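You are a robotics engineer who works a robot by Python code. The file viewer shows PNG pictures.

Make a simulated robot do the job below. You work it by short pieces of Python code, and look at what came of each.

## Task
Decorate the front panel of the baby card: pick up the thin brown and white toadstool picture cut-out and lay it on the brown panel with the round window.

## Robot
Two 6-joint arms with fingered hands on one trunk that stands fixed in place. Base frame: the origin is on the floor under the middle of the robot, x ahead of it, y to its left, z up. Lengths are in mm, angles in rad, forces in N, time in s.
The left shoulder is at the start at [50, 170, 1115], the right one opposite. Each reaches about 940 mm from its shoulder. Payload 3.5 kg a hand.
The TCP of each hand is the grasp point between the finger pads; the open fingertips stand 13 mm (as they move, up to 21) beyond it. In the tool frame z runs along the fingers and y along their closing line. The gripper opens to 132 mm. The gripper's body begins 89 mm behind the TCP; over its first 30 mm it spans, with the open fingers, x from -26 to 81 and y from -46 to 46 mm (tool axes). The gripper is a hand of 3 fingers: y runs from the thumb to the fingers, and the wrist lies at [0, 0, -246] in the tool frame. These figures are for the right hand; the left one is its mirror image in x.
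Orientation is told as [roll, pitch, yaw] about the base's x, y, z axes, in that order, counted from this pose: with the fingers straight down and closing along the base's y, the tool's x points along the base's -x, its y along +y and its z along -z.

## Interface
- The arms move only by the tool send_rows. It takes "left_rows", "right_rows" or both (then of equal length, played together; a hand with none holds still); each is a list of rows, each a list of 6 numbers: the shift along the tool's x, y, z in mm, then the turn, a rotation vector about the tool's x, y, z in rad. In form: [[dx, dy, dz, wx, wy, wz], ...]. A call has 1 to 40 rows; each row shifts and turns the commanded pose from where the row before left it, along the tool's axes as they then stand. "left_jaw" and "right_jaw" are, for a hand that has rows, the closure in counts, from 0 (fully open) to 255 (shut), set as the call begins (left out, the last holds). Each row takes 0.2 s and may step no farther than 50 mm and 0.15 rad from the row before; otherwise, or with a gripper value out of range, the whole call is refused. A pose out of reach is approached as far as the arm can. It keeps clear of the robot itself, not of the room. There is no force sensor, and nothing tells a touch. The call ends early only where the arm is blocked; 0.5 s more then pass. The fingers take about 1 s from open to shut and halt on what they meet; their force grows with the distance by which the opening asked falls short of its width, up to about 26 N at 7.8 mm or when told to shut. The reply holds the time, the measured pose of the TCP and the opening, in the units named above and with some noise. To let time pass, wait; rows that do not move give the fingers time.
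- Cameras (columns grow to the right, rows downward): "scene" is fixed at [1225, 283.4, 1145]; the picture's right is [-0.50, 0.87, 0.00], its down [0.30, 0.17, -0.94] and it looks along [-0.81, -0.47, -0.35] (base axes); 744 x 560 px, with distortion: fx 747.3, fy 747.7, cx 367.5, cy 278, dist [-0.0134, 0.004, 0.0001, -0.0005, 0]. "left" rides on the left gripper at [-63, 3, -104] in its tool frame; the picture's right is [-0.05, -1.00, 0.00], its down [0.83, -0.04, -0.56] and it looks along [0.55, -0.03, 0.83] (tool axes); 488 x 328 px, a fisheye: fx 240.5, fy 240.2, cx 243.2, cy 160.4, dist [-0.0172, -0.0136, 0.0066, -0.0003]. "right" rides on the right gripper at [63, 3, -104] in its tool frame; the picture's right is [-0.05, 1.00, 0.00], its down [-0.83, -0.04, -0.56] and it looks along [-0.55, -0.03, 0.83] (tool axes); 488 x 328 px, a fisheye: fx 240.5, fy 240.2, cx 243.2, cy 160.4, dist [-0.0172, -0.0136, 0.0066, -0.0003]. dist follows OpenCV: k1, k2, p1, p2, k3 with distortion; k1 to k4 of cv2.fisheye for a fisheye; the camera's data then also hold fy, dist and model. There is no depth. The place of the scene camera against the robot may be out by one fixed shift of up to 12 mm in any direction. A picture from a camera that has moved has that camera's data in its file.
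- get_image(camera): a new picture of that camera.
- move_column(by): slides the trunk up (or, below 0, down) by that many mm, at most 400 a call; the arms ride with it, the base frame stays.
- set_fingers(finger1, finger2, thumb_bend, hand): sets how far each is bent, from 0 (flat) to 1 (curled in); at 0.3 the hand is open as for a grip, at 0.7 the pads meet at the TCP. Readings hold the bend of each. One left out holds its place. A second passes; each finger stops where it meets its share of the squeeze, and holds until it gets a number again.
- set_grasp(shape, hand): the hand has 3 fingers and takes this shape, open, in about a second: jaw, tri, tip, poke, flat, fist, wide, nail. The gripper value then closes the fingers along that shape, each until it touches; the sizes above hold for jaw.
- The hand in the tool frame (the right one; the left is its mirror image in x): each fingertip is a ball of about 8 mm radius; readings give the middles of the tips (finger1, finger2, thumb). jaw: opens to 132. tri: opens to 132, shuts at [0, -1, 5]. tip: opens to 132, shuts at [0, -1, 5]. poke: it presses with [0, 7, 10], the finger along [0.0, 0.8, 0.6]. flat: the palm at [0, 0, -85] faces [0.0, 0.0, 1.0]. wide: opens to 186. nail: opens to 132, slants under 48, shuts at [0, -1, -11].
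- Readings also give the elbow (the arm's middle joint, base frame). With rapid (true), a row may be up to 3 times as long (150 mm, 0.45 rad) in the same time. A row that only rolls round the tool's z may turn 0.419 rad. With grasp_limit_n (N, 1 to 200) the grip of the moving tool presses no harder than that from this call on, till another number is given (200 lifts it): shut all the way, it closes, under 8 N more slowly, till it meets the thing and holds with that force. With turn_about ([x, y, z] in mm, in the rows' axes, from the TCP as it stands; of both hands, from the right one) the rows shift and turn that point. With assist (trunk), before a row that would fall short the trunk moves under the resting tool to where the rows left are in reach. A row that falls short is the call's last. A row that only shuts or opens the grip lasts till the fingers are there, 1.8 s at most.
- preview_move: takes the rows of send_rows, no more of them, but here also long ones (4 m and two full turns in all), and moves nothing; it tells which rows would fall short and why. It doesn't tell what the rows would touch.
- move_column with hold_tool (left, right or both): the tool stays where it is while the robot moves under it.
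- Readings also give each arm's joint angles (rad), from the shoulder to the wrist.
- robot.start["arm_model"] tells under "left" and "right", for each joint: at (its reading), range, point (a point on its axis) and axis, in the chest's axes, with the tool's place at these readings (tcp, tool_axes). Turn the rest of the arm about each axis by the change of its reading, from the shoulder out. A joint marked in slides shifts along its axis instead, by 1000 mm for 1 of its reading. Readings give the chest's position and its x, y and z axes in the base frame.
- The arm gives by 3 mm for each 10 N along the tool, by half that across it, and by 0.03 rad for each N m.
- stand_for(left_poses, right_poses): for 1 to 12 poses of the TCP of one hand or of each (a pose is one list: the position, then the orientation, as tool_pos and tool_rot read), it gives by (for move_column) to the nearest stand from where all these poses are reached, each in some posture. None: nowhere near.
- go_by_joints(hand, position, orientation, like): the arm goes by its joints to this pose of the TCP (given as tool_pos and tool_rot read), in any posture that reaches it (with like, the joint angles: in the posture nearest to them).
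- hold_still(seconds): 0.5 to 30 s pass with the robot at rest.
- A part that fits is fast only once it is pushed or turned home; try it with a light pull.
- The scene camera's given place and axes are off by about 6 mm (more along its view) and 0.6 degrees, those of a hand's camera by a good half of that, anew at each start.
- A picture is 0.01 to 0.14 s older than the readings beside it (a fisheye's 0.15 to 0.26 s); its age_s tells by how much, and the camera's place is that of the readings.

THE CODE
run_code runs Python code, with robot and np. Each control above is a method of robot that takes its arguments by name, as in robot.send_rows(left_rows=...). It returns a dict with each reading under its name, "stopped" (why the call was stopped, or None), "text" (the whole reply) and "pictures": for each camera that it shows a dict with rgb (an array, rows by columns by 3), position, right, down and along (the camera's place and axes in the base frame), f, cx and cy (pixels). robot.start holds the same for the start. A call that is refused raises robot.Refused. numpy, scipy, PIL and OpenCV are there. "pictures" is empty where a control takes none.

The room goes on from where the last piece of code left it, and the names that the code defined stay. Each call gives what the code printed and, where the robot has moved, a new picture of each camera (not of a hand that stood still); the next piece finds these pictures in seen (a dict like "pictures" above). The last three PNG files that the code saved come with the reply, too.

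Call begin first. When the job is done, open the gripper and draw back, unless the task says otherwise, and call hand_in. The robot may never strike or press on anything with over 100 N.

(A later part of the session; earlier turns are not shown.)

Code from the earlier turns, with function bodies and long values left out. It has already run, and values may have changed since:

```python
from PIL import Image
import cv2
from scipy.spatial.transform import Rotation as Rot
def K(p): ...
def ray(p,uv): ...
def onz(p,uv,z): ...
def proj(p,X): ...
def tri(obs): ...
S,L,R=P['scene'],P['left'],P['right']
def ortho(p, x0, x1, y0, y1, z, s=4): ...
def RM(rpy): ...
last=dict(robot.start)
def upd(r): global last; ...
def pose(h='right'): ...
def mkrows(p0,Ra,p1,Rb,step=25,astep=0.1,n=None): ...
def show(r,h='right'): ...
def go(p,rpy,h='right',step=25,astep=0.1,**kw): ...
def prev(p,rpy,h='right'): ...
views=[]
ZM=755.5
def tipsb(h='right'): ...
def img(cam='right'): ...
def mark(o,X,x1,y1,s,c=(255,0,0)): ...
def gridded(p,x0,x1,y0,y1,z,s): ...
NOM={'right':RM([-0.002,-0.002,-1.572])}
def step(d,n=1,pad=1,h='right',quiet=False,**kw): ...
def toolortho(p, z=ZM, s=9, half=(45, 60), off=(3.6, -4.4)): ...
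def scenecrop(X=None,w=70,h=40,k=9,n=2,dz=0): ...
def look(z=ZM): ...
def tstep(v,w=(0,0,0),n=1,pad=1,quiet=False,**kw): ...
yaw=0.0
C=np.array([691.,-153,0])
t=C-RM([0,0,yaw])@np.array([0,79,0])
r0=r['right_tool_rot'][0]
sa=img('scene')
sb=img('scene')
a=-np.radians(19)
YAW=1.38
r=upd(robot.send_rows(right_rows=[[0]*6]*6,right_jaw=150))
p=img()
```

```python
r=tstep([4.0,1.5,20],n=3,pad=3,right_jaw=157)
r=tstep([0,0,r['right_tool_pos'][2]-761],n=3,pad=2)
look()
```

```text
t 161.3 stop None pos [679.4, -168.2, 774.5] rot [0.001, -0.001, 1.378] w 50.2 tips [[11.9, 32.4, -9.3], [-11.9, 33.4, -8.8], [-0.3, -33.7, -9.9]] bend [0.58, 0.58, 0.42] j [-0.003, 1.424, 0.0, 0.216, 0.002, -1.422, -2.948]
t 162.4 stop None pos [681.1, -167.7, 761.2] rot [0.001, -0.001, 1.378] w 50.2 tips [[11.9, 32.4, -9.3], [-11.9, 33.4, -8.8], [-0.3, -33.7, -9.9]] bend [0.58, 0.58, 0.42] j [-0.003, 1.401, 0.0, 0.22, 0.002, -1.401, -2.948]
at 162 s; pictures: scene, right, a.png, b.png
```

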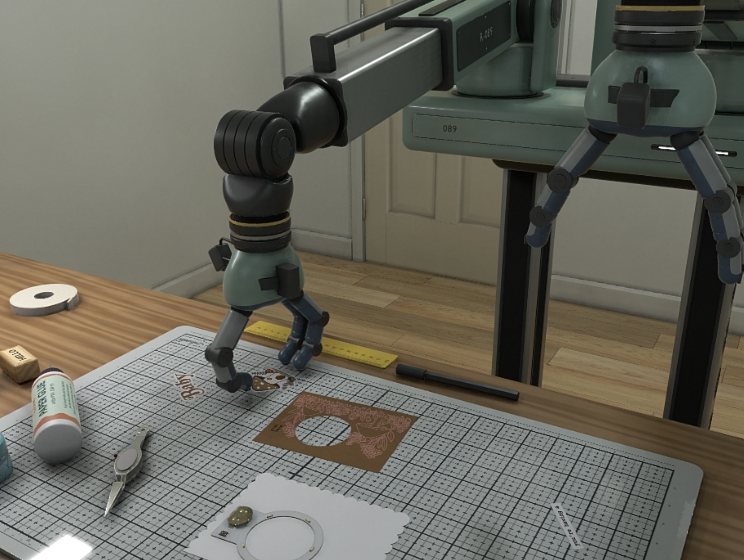

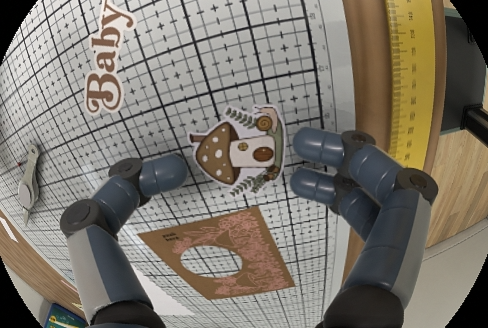

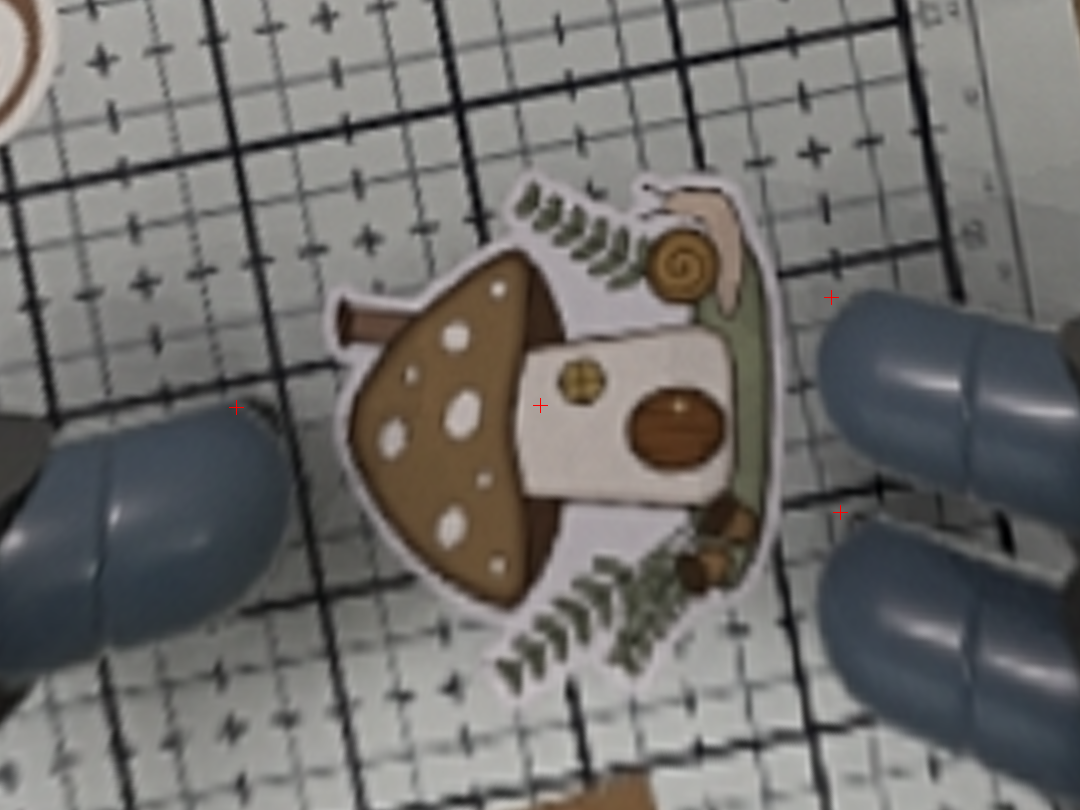

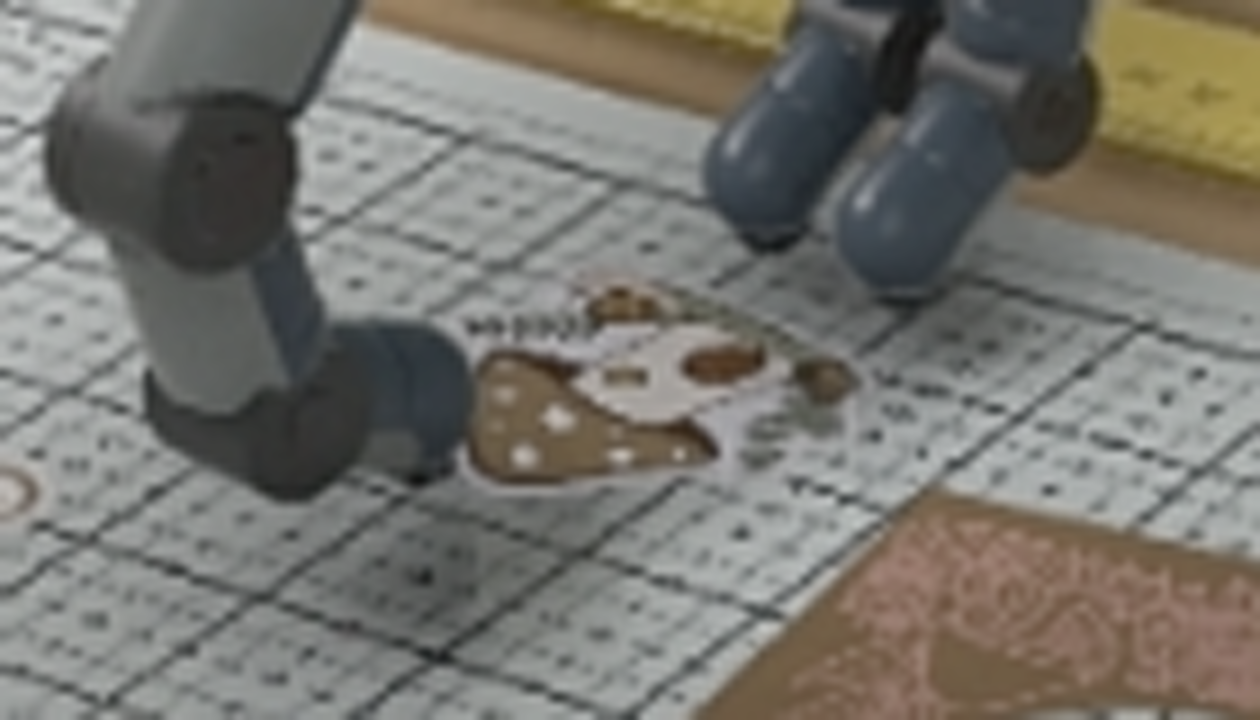

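```python
r=tstep([-1.8,0.5,0],pad=4,right_jaw=150)
z0=r['right_tool_pos'][2]
r=tstep([0,0,z0-758],n=2,pad=2)
r=tstep([0,0,1.0],pad=2)
a0=toolortho(img(),s=6); b0=scenecrop(k=5)
r=tstep([0,0,2.0],n=2,pad=3,right_jaw=158,grasp_limit_n=4)
a1=toolortho(img(),s=6); b1=scenecrop(k=5)
r=tstep([0,0,2.0],n=2,pad=4,right_jaw=168,grasp_limit_n=4)
a2=toolortho(img(),s=6); b2=scenecrop(k=5)
Image.fromarray(np.hstack([a[:,90:630] for a in (a0,a1,a2)])).save('a.png'); Image.fromarray(np.vstack([b0,b1,b2])).save('b.png')
```

```text
t 163.5 stop None pos [680.3, -166.1, 760.4] rot [0.001, -0.001, 1.38] w 52.5 tips [[11.7, 34.7, -6.8], [-11.8, 36.1, -7.0], [-0.2, -35.7, -8.2]] bend [0.56, 0.56, 0.42] j [-0.005, 1.401, 0.0, 0.218, 0.002, -1.401, -2.944]
t 164.4 stop None pos [679.3, -166.3, 758.2] rot [0.001, -0.001, 1.38] w 52.5 tips [[11.7, 34.7, -6.8], [-11.8, 36.1, -7.0], [-0.2, -35.7, -8.2]] bend [0.56, 0.56, 0.42] j [-0.005, 1.4, 0.0, 0.22, 0.002, -1.398, -2.944]
t 165.1 stop None pos [679.3, -166.3, 758.2] rot [0.001, -0.001, 1.378] w 52.5 tips [[11.7, 34.7, -6.8], [-11.8, 36.1, -7.0], [-0.2, -35.7, -8.2]] bend [0.56, 0.56, 0.42] j [-0.005, 1.4, 0.0, 0.22, 0.002, -1.398, -2.944]
t 166.5 stop None pos [679.1, -165.4, 756.4] rot [0.001, -0.001, 1.378] w 49.9 tips [[11.9, 33.4, -8.4], [-12.5, 33.9, -9.9], [0.2, -33.2, -11.5]] bend [0.58, 0.58, 0.42] j [-0.005, 1.395, 0.0, 0.22, 0.002, -1.395, -2.944]
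t 168.5 stop None pos [679.9, -165.0, 754.2] rot [0.001, -0.001, 1.378] w 43.8 tips [[12.2, 30.1, -11.1], [-11.9, 30.1, -11.2], [0.3, -32.2, -11.1]] bend [0.6, 0.6, 0.42] j [-0.005, 1.391, 0.0, 0.22, 0.002, -1.391, -2.944]
at 169 s; pictures: scene, right, a.png, b.png
```

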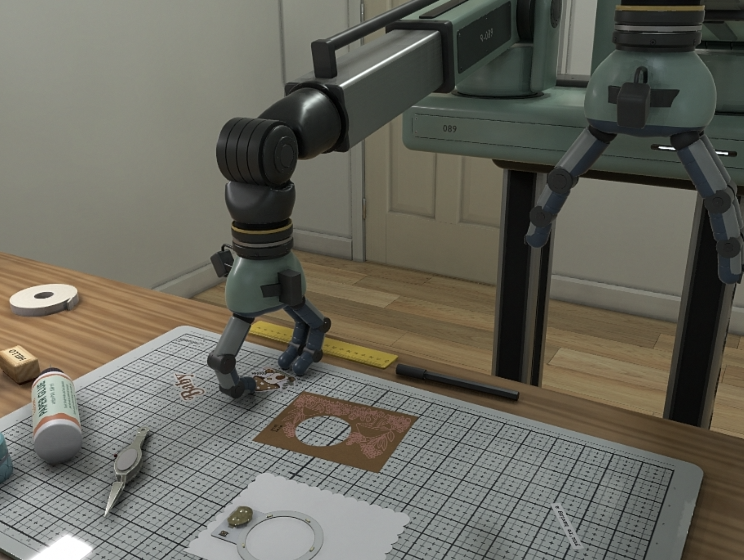

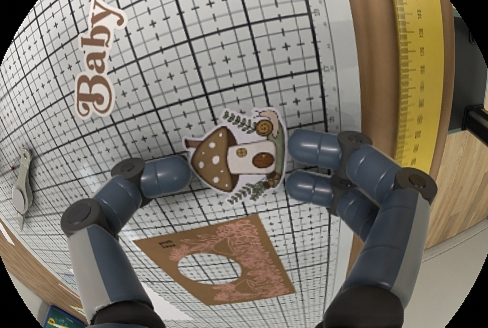

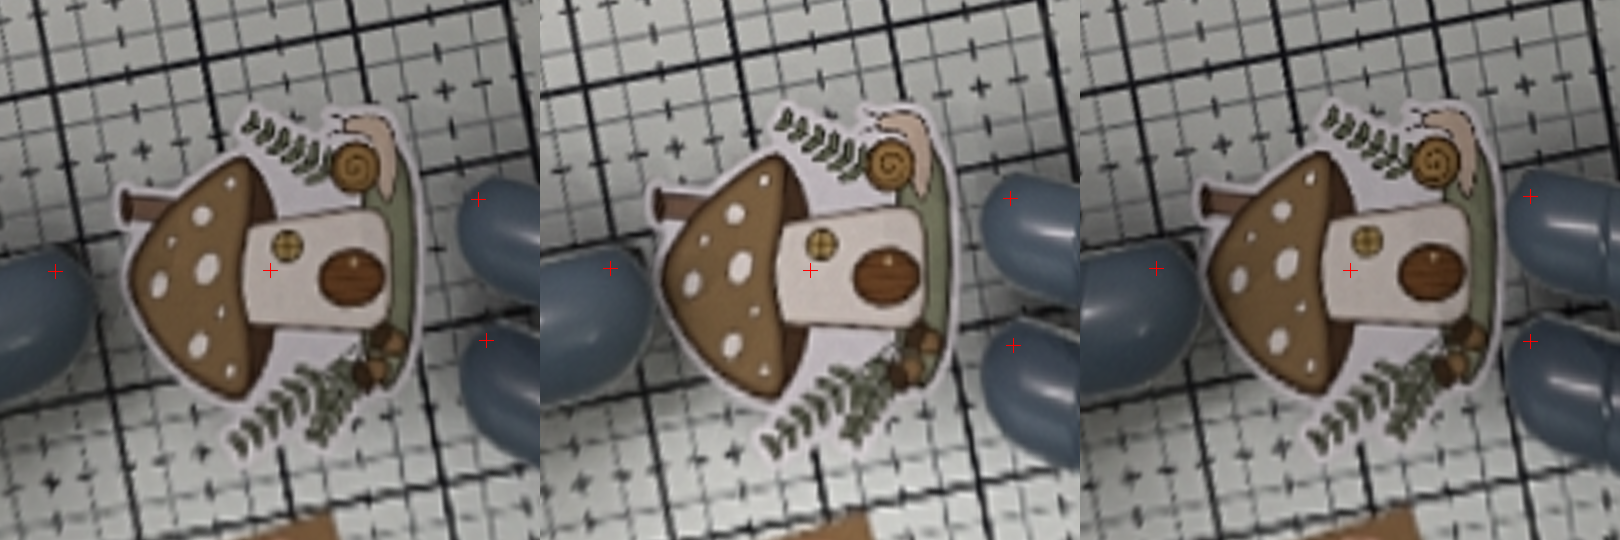

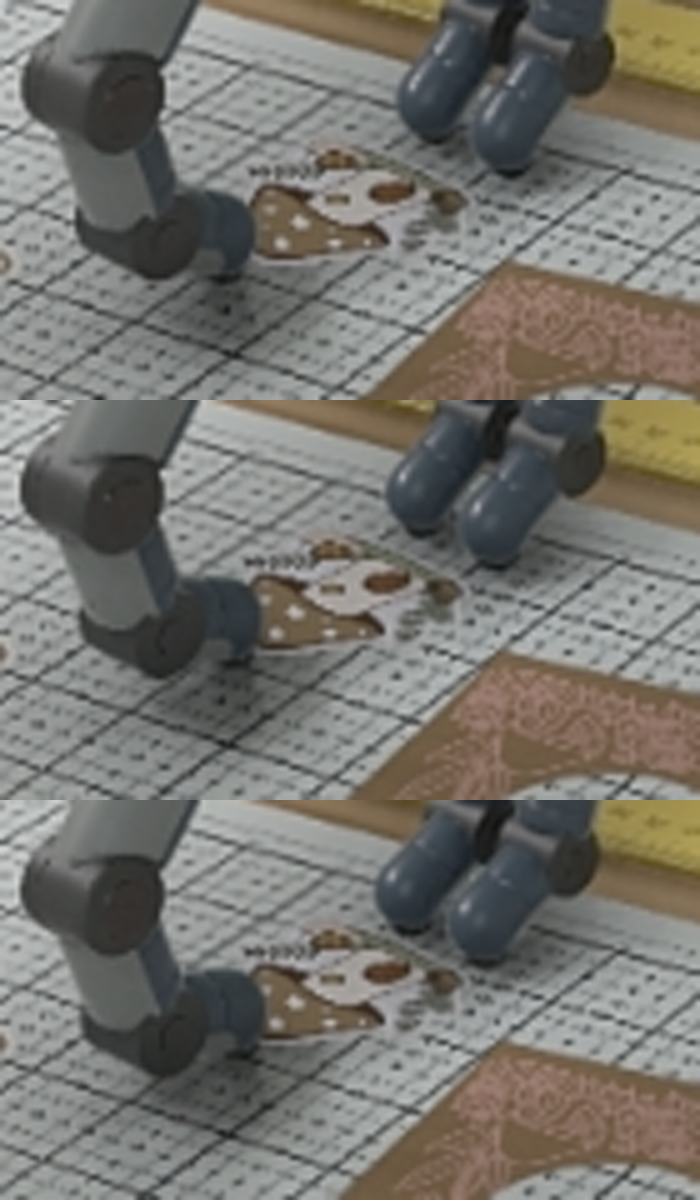

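```python
r=tstep([0,0,-5],n=3,pad=2)
look()
```

```text
t 169.6 stop None pos [680.2, -165.6, 759.1] rot [0.001, -0.001, 1.378] w 43.8 tips [[12.2, 30.1, -11.1], [-11.9, 30.1, -11.2], [0.3, -32.2, -11.1]] bend [0.6, 0.6, 0.42] j [-0.007, 1.4, 0.0, 0.218, 0.002, -1.398, -2.944]
at 170 s; pictures: scene, right, a.png, b.png
```

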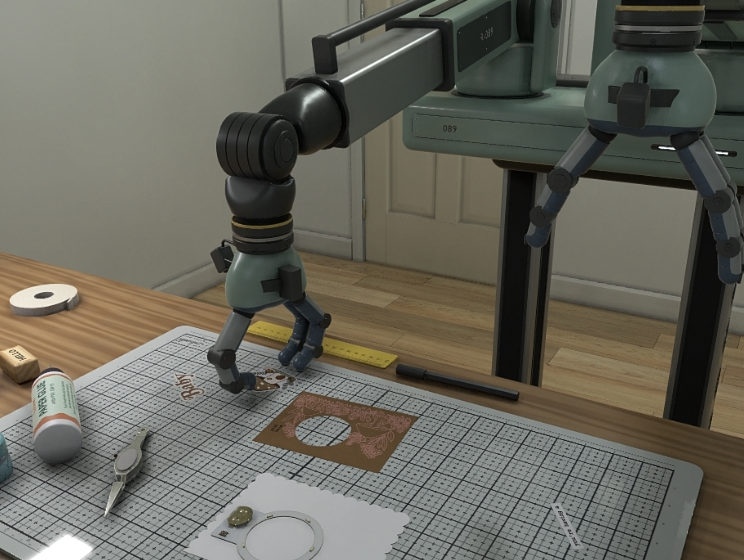

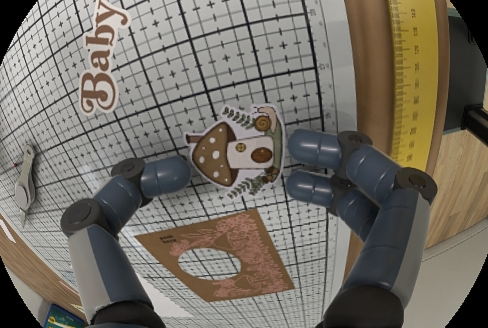

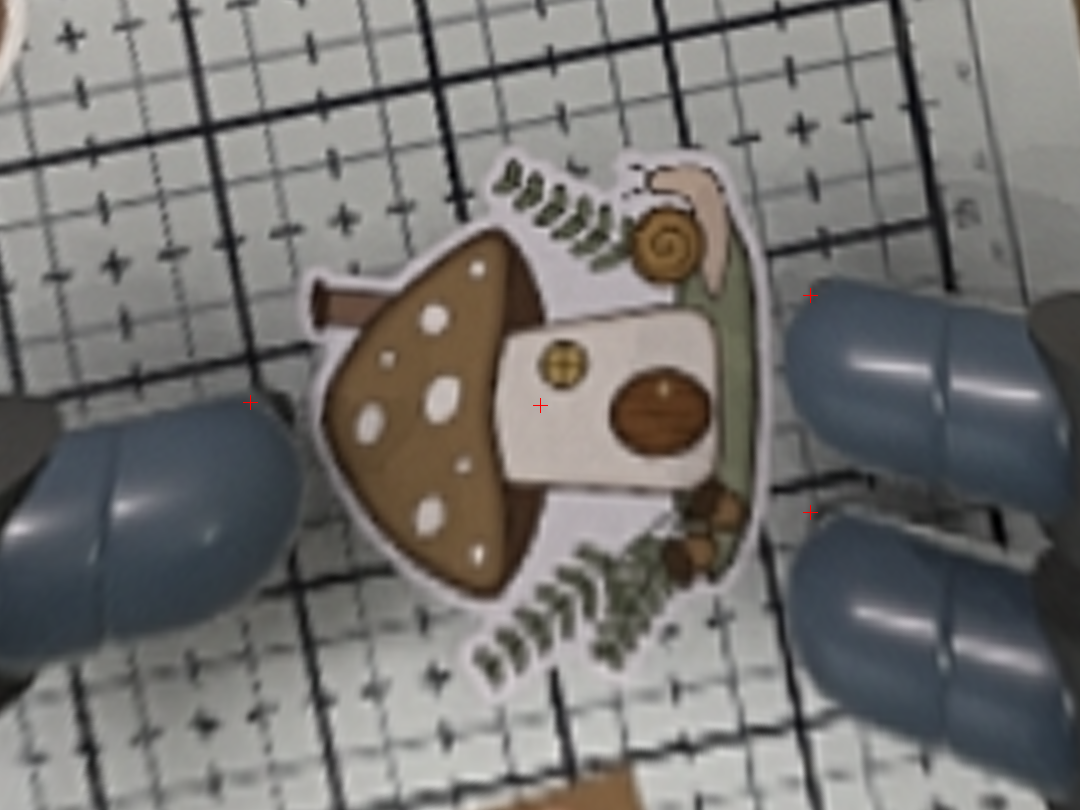

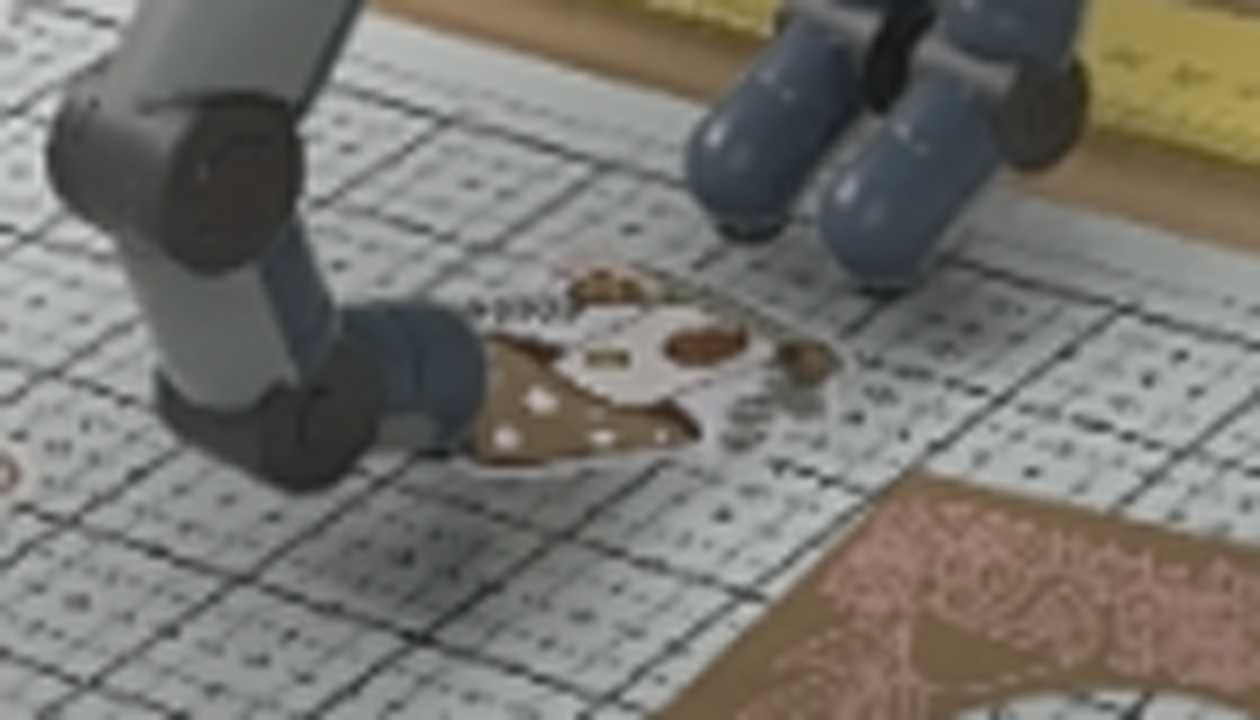

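```python
r=tstep([0,0,-3],pad=4,right_jaw=151,grasp_limit_n=4)
r=tstep([0,0,5.5],n=3,pad=1)
r=tstep([0,0,3.0],n=2,pad=2)
a0=toolortho(img(),s=6); b0=scenecrop(k=5)
r=tstep([0,0,0.5],n=1,pad=4,right_jaw=161,grasp_limit_n=4)
a1=toolortho(img(),s=6); b1=scenecrop(k=5)
r=tstep([0,0,1.0],n=1,pad=1)
r=tstep([0,0,0],n=1,pad=4,right_jaw=169,grasp_limit_n=4)
a2=toolortho(img(),s=6); b2=scenecrop(k=5)
Image.fromarray(np.hstack([a[:,90:630] for a in (a0,a1,a2)])).save('a.png'); Image.fromarray(np.vstack([b0,b1,b2])).save('b.png')
```

```text
t 170.7 stop None pos [679.3, -165.8, 761.3] rot [0.001, -0.001, 1.38] w 53.5 tips [[11.9, 35.0, -7.1], [-12.3, 34.4, -6.6], [0.5, -36.3, -8.8]] bend [0.56, 0.56, 0.42] j [-0.007, 1.405, 0.0, 0.218, 0.002, -1.403, -2.944]
t 171.6 stop None pos [680.1, -165.4, 758.2] rot [0.0, -0.001, 1.38] w 53.0 tips [[11.9, 35.0, -7.1], [-12.3, 34.4, -6.6], [0.5, -36.3, -8.8]] bend [0.56, 0.56, 0.42] j [-0.005, 1.398, 0.0, 0.218, 0.002, -1.395, -2.944]
t 172.9 stop None pos [680.2, -165.4, 757.8] rot [0.0, -0.001, 1.38] w 53.0 tips [[11.9, 35.0, -7.1], [-12.3, 34.4, -6.6], [0.5, -36.3, -8.8]] bend [0.56, 0.56, 0.42] j [-0.007, 1.396, 0.0, 0.22, 0.002, -1.395, -2.944]
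t 174.6 stop None pos [677.7, -165.9, 754.6] rot [0.003, -0.001, 1.38] w 45.2 tips [[12.4, 32.2, -11.4], [-12.0, 31.1, -10.0], [-0.2, -30.8, -10.4]] bend [0.59, 0.59, 0.43] j [-0.007, 1.393, 0.0, 0.22, 0.002, -1.395, -2.944]
t 175.4 stop None pos [680.5, -165.9, 753.8] rot [0.001, -0.001, 1.378] w 48.7 tips [[11.8, 32.0, -10.8], [-12.9, 31.3, -11.0], [0.1, -33.0, -12.1]] bend [0.59, 0.59, 0.42] j [-0.007, 1.391, 0.0, 0.22, 0.002, -1.389, -2.944]
t 176.8 stop None pos [679.2, -165.9, 753.4] rot [0.001, -0.001, 1.378] w 43.3 tips [[12.2, 29.8, -10.5], [-11.7, 29.7, -11.1], [-0.2, -30.9, -11.6]] bend [0.6, 0.61, 0.42] j [-0.007, 1.389, 0.0, 0.22, 0.002, -1.391, -2.944]
at 177 s; pictures: scene, right, a.png, b.png
```

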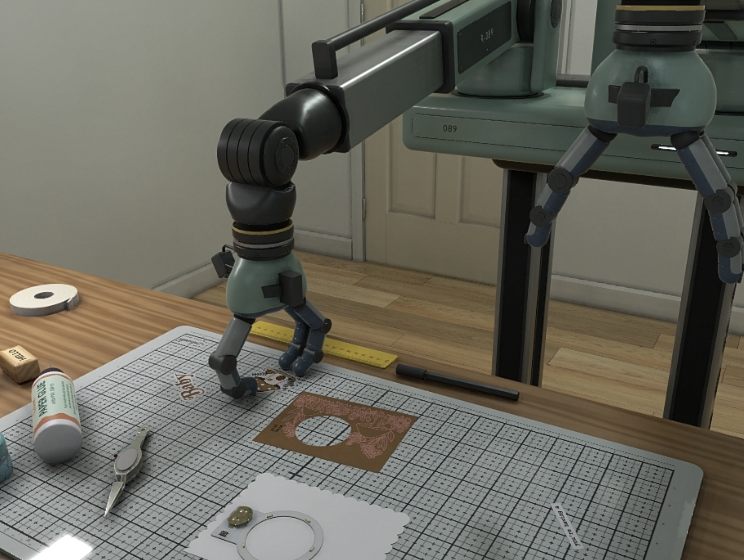

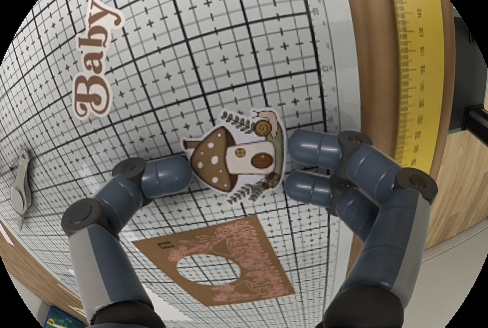

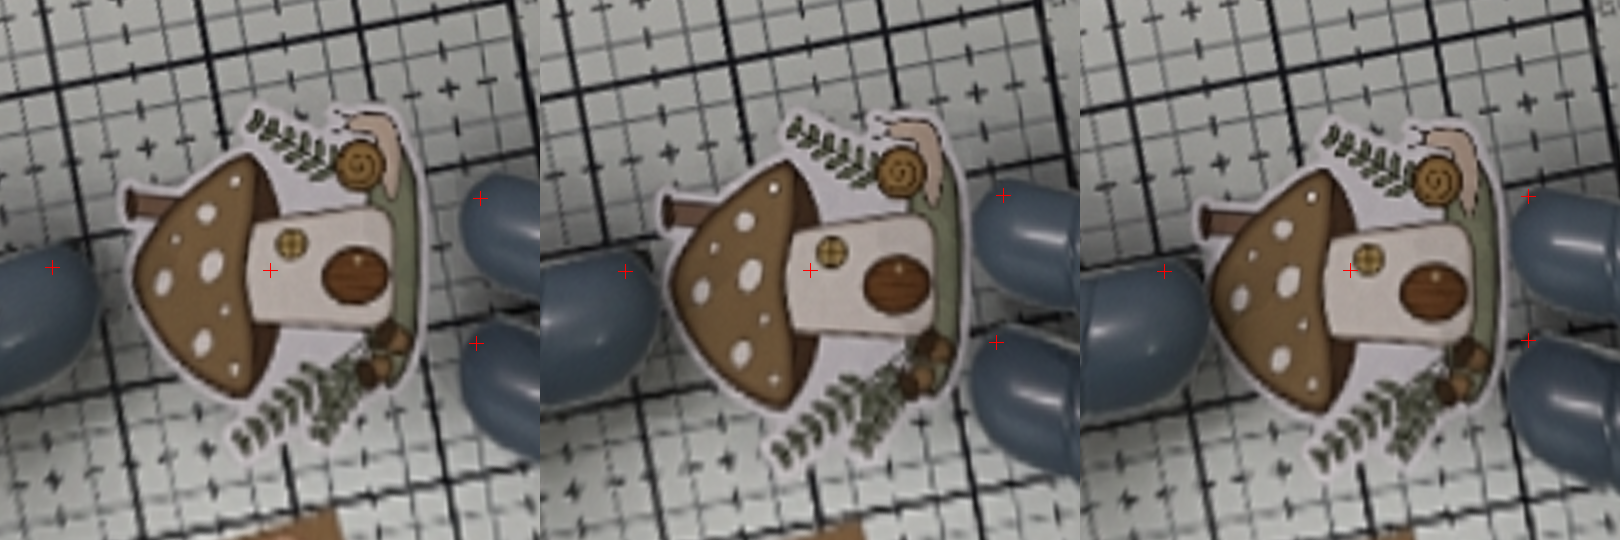

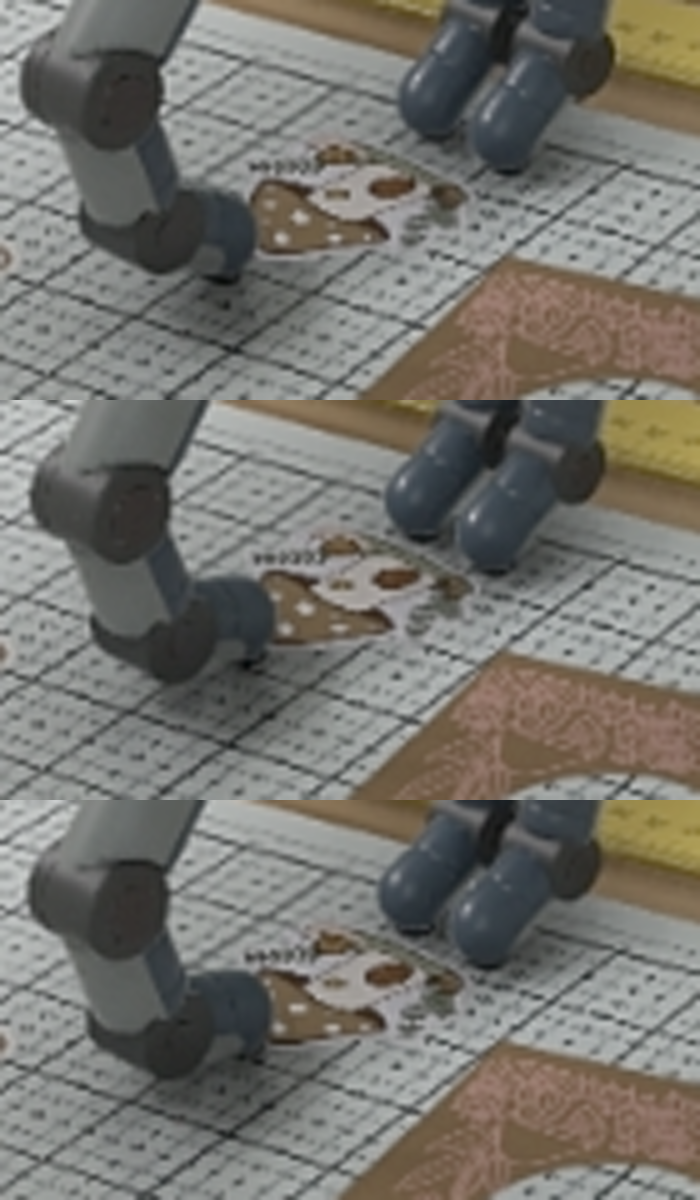

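```python
X0=np.array([680,-165,ZM])
b0=scenecrop(X=X0,w=45,h=28,k=10,n=3); p0=img()
r=tstep([0,0,-7],n=4,pad=2)
b1=scenecrop(X=X0,w=45,h=28,k=10,n=3); p1=img()
Image.fromarray(np.vstack([b0,b1])).save('b.png')
Image.fromarray(np.hstack([cv2.resize(q['rgb'][95:215,165:315],None,fx=5,fy=5,interpolation=cv2.INTER_CUBIC) for q in (p0,p1)])).save('a.png')
```

```text
t 178.1 stop None pos [679.7, -165.2, 757.8] rot [0.001, -0.001, 1.38] w 43.2 tips [[12.2, 29.8, -10.5], [-12.5, 30.7, -10.1], [-0.2, -30.9, -11.6]] bend [0.6, 0.6, 0.42] j [-0.007, 1.4, 0.0, 0.22, 0.002, -1.398, -2.944]
at 178 s; pictures: scene, right, b.png, a.png
```

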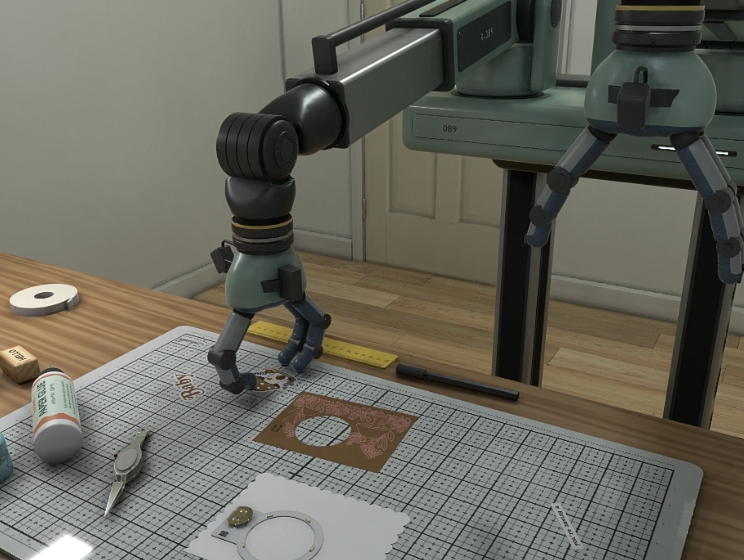

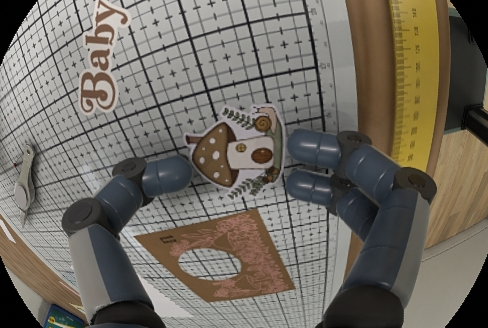

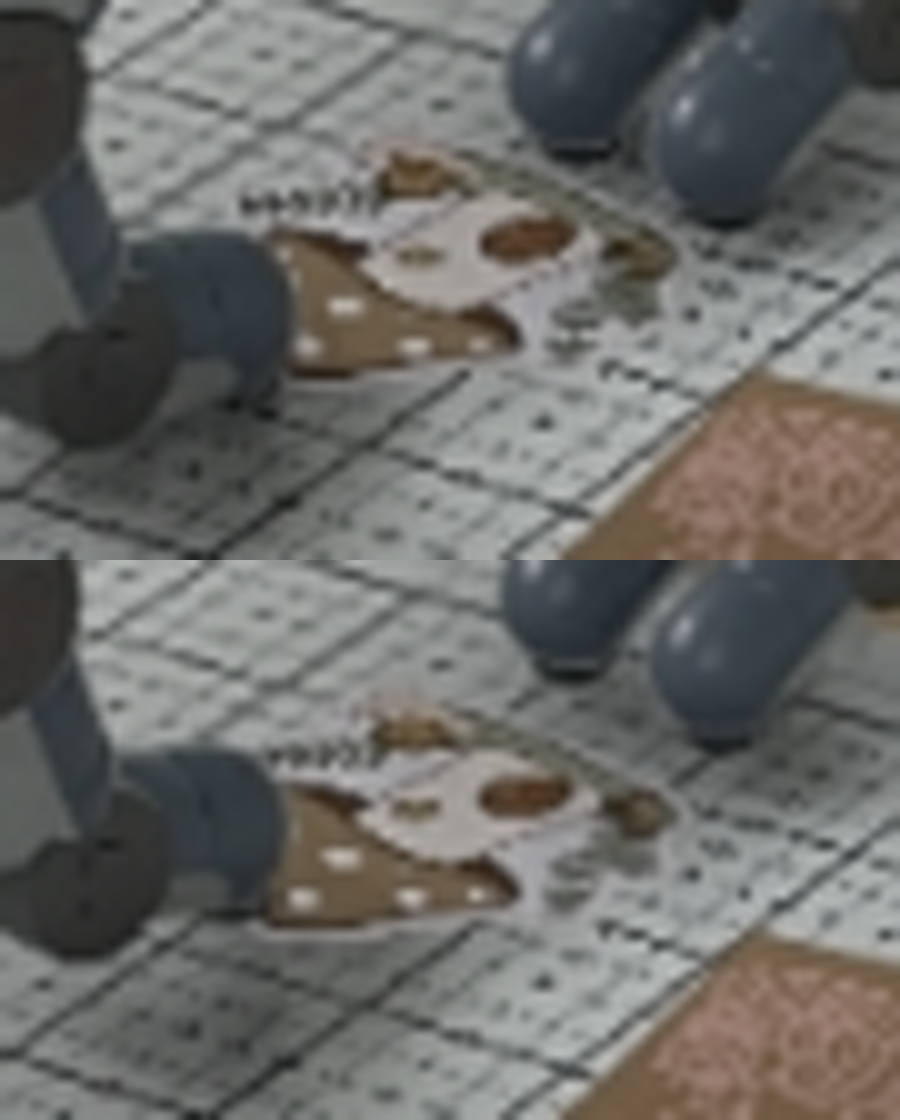

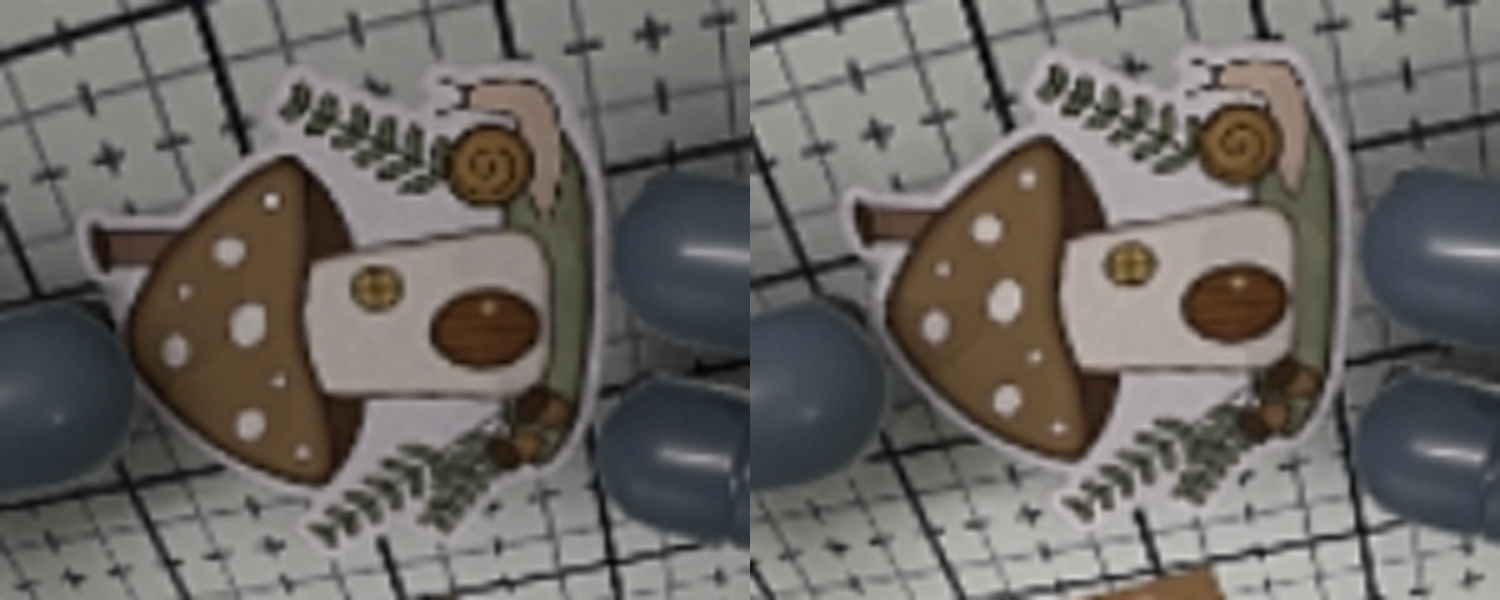

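```python
r=tstep([0,0,-3],pad=4,right_jaw=154,grasp_limit_n=4)      # aim z 762.2
_,Ra=pose(); dR=Rot.from_matrix(Ra.T@RM(np.array(last['right_tool_rot'])+[0.012,0,0])).as_rotvec(); print(dR*1000)
r=tstep([0,-2.7,0],dR,pad=2)
r=tstep([0,0,5.0],n=3,pad=1)
r=tstep([0,0,5.0],n=4,pad=2)   # aim 752.2
def crop(p): return cv2.resize(p['rgb'][95:215,165:315],None,fx=5,fy=5,interpolation=cv2.INTER_CUBIC)
b0=scenecrop(X=X0,w=45,h=28,k=10,n=2); p0=img()
r=tstep([0,0,1.2],n=1,pad=4,right_jaw=166,grasp_limit_n=4)
b1=scenecrop(X=X0,w=45,h=28,k=10,n=2); p1=img()
Image.fromarray(np.vstack([b0,b1])).save('b.png')
Image.fromarray(np.hstack([crop(q) for q in (p0,p1)])).save('a.png')
```

```text
t 179.2 stop None pos [680.6, -166.8, 761.2] rot [0.001, -0.001, 1.38] w 51.8 tips [[12.3, 34.4, -7.5], [-11.5, 35.1, -8.1], [0.1, -35.2, -8.3]] bend [0.57, 0.57, 0.42] j [-0.007, 1.403, 0.0, 0.218, 0.002, -1.403, -2.944]
[-12.  -0.  -0.]
t 180.0 stop None pos [683.4, -165.2, 762.0] rot [0.014, -0.002, 1.377] w 51.8 tips [[12.3, 34.4, -7.5], [-11.5, 35.1, -8.1], [0.1, -35.2, -8.3]] bend [0.57, 0.57, 0.42] j [-0.005, 1.405, 0.0, 0.225, 0.005, -1.417, -2.946]
t 180.9 stop None pos [682.4, -165.0, 757.2] rot [0.014, -0.002, 1.377] w 51.8 tips [[12.3, 34.4, -7.5], [-11.5, 35.1, -8.1], [0.1, -35.2, -8.3]] bend [0.57, 0.57, 0.42] j [-0.005, 1.398, 0.0, 0.225, 0.005, -1.408, -2.946]
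t 182.1 stop None pos [683.7, -166.3, 755.6] rot [0.01, -0.003, 1.38] w 51.3 tips [[12.3, 34.4, -7.5], [-12.0, 34.3, -8.4], [0.2, -33.8, -10.3]] bend [0.57, 0.57, 0.42] j [-0.005, 1.396, 0.0, 0.225, 0.003, -1.405, -2.946]
t 183.3 stop None pos [681.6, -165.4, 754.2] rot [0.015, -0.003, 1.379] w 49.7 tips [[12.3, 32.0, -10.3], [-11.6, 31.6, -10.0], [0.0, -32.3, -11.3]] bend [0.59, 0.59, 0.42] j [-0.005, 1.393, 0.0, 0.227, 0.005, -1.407, -2.946]
at 183 s; pictures: scene, right, b.png, a.png
```

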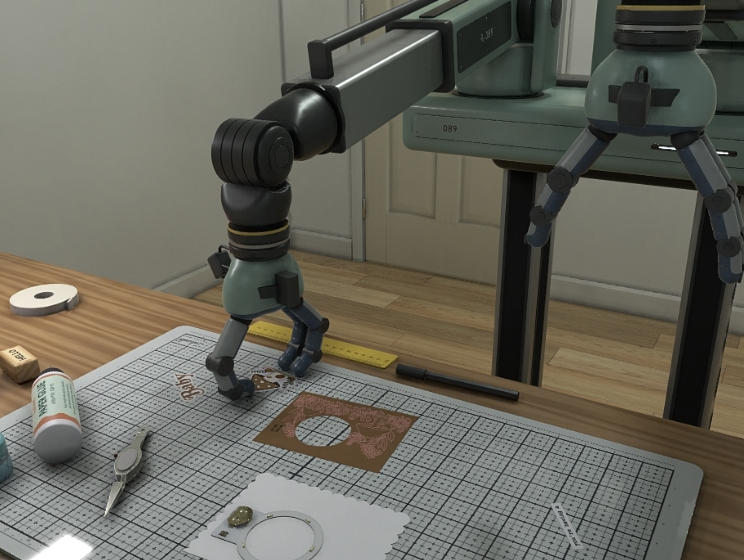

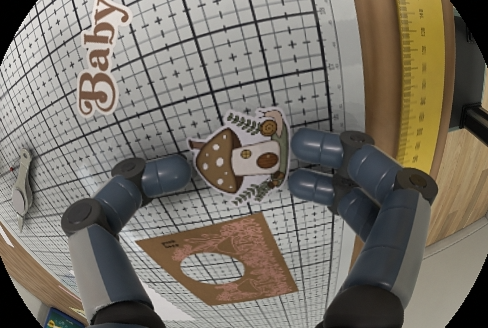

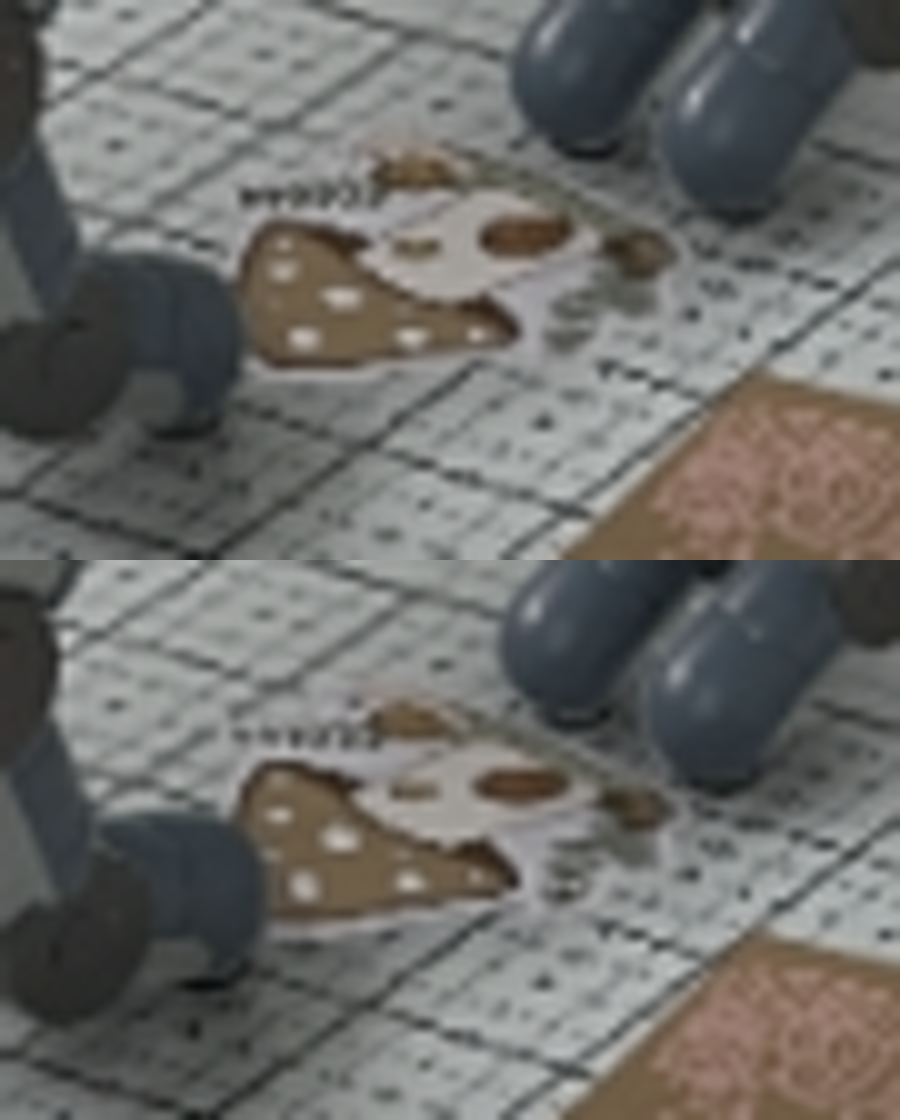

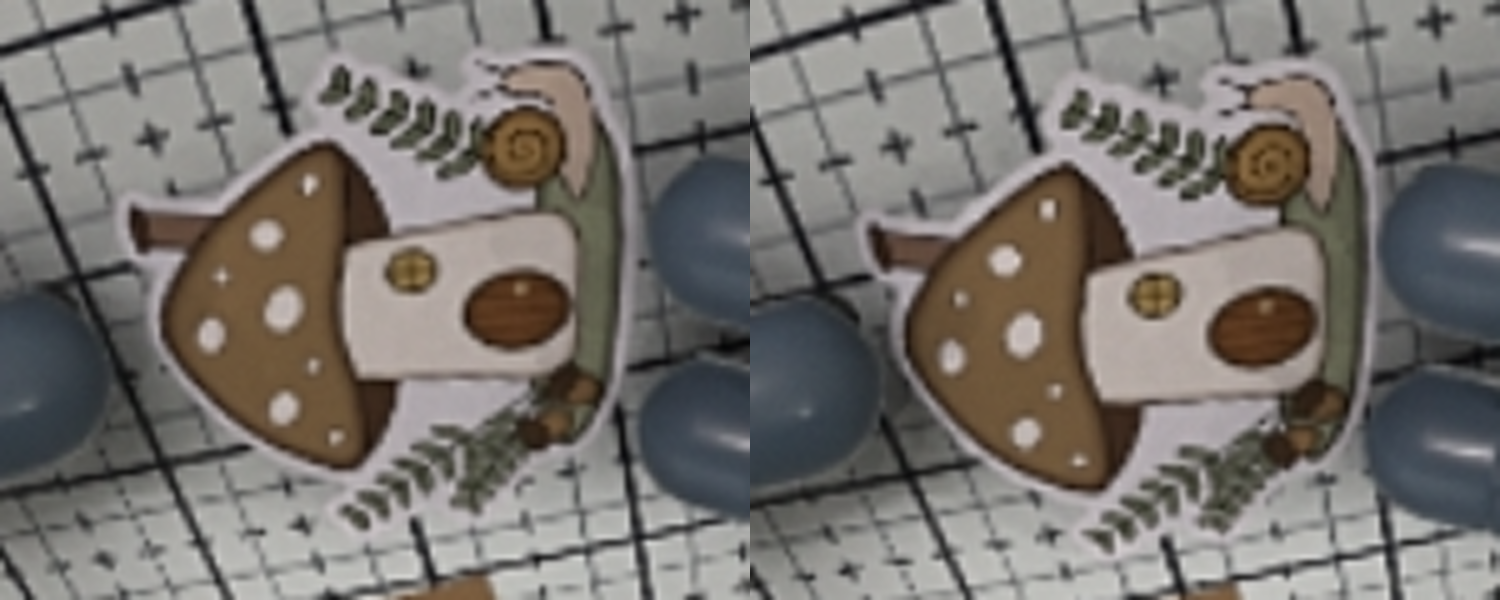

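```python
r=tstep([0,0,0],pad=1,right_jaw=171,grasp_limit_n=4)
r=tstep([0,0,-2.2],n=3,pad=2)
b0=scenecrop(X=X0,w=45,h=28,k=10,n=1); p0=img()
Image.fromarray(np.vstack([b0])).save('b.png')
Image.fromarray(np.hstack([crop(q) for q in (p0,)])).save('a.png')
```

```text
t 183.9 stop None pos [681.6, -165.4, 754.0] rot [0.015, -0.003, 1.377] w 49.5 tips [[12.3, 32.0, -10.3], [-11.6, 31.6, -10.0], [0.0, -32.3, -11.3]] bend [0.59, 0.59, 0.42] j [-0.005, 1.393, 0.0, 0.227, 0.005, -1.407, -2.946]
t 185.0 stop None pos [683.2, -166.7, 751.9] rot [0.012, -0.002, 1.379] w 41.3 tips [[11.5, 27.8, -11.4], [-12.2, 26.8, -11.5], [-0.4, -29.8, -11.7]] bend [0.62, 0.62, 0.44] j [-0.003, 1.393, 0.0, 0.225, 0.005, -1.403, -2.946]
at 185 s; pictures: scene, right, b.png, a.png
```

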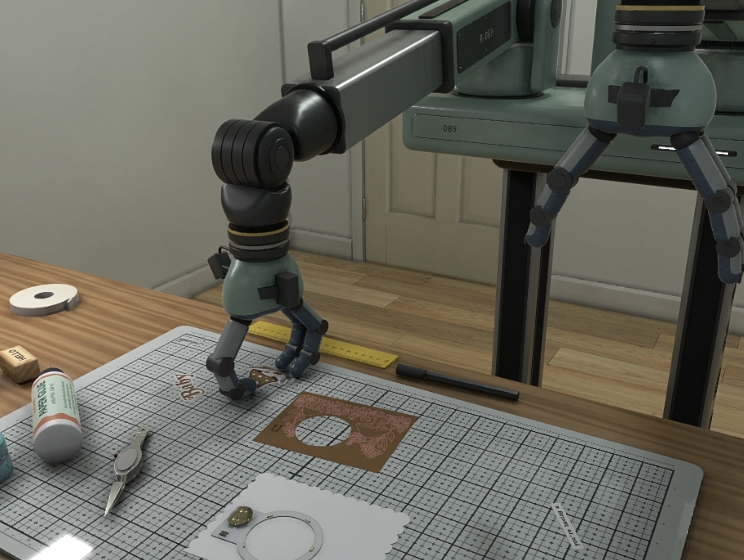

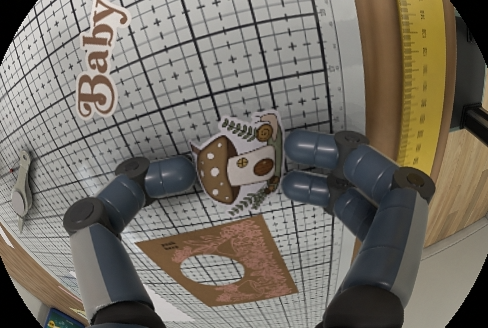

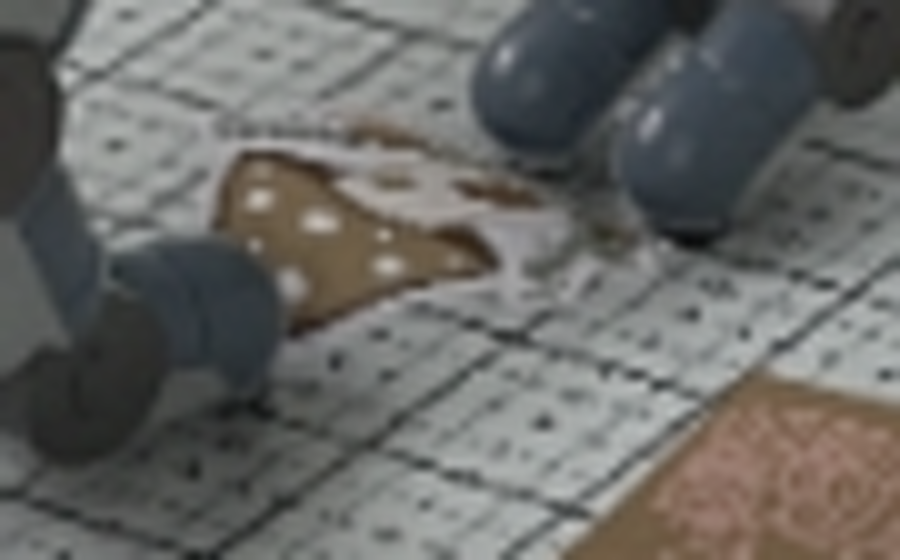

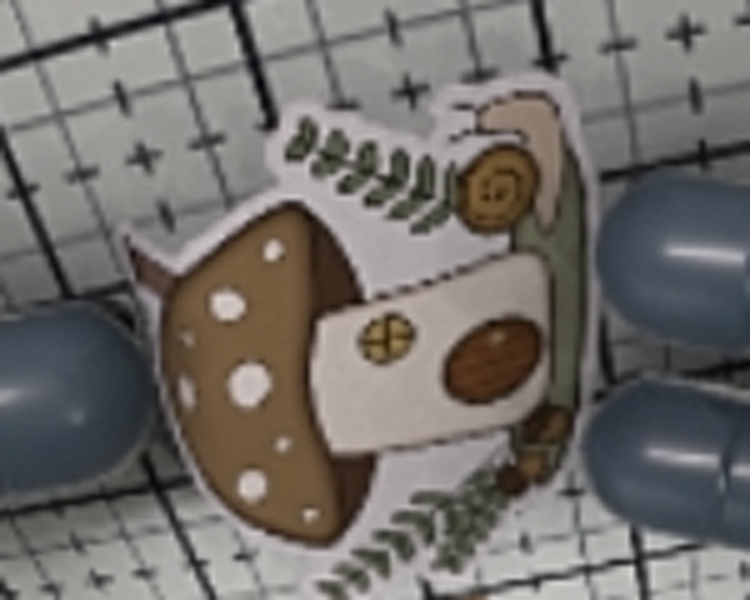

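```python
Ra=RM([0.013,-0.002,1.379]); Rb=RM([0.002,0,1.61])
pa=np.array([682.5,-165.8,753.2]); 
w1=pa+[0,0,6]; w2=pa+[0,2,17]; w3=np.array([699.5,-31,770.]); w4=np.array([699.5,-31,757.3])
rows=mkrows(pa,Ra,w1,Ra,n=1)+mkrows(w1,Ra,w2,Ra,n=1)+mkrows(w2,Ra,w3,Rb,n=5)+mkrows(w3,Rb,w4,Rb,n=2)
r=upd(robot.send_rows(right_rows=rows)); show(r)
p=img()
Image.fromarray(toolortho(p,ZM,s=7,half=(70,70))).save('a.png'); Image.fromarray(scenecrop(w=80,h=50,k=7,n=1)).save('b.png')
```

```text
t 187.3 stop None pos [699.7, -32.9, 757.1] rot [0.005, -0.002, 1.609] w 41.0 tips [[11.5, 27.8, -11.4], [-11.5, 29.0, -10.7], [-0.4, -29.8, -11.7]] bend [0.61, 0.62, 0.45] j [-0.209, 1.407, 0.0, 0.255, 0.002, -1.41, -2.974]
at 187 s; pictures: scene, right, a.png, b.png
```

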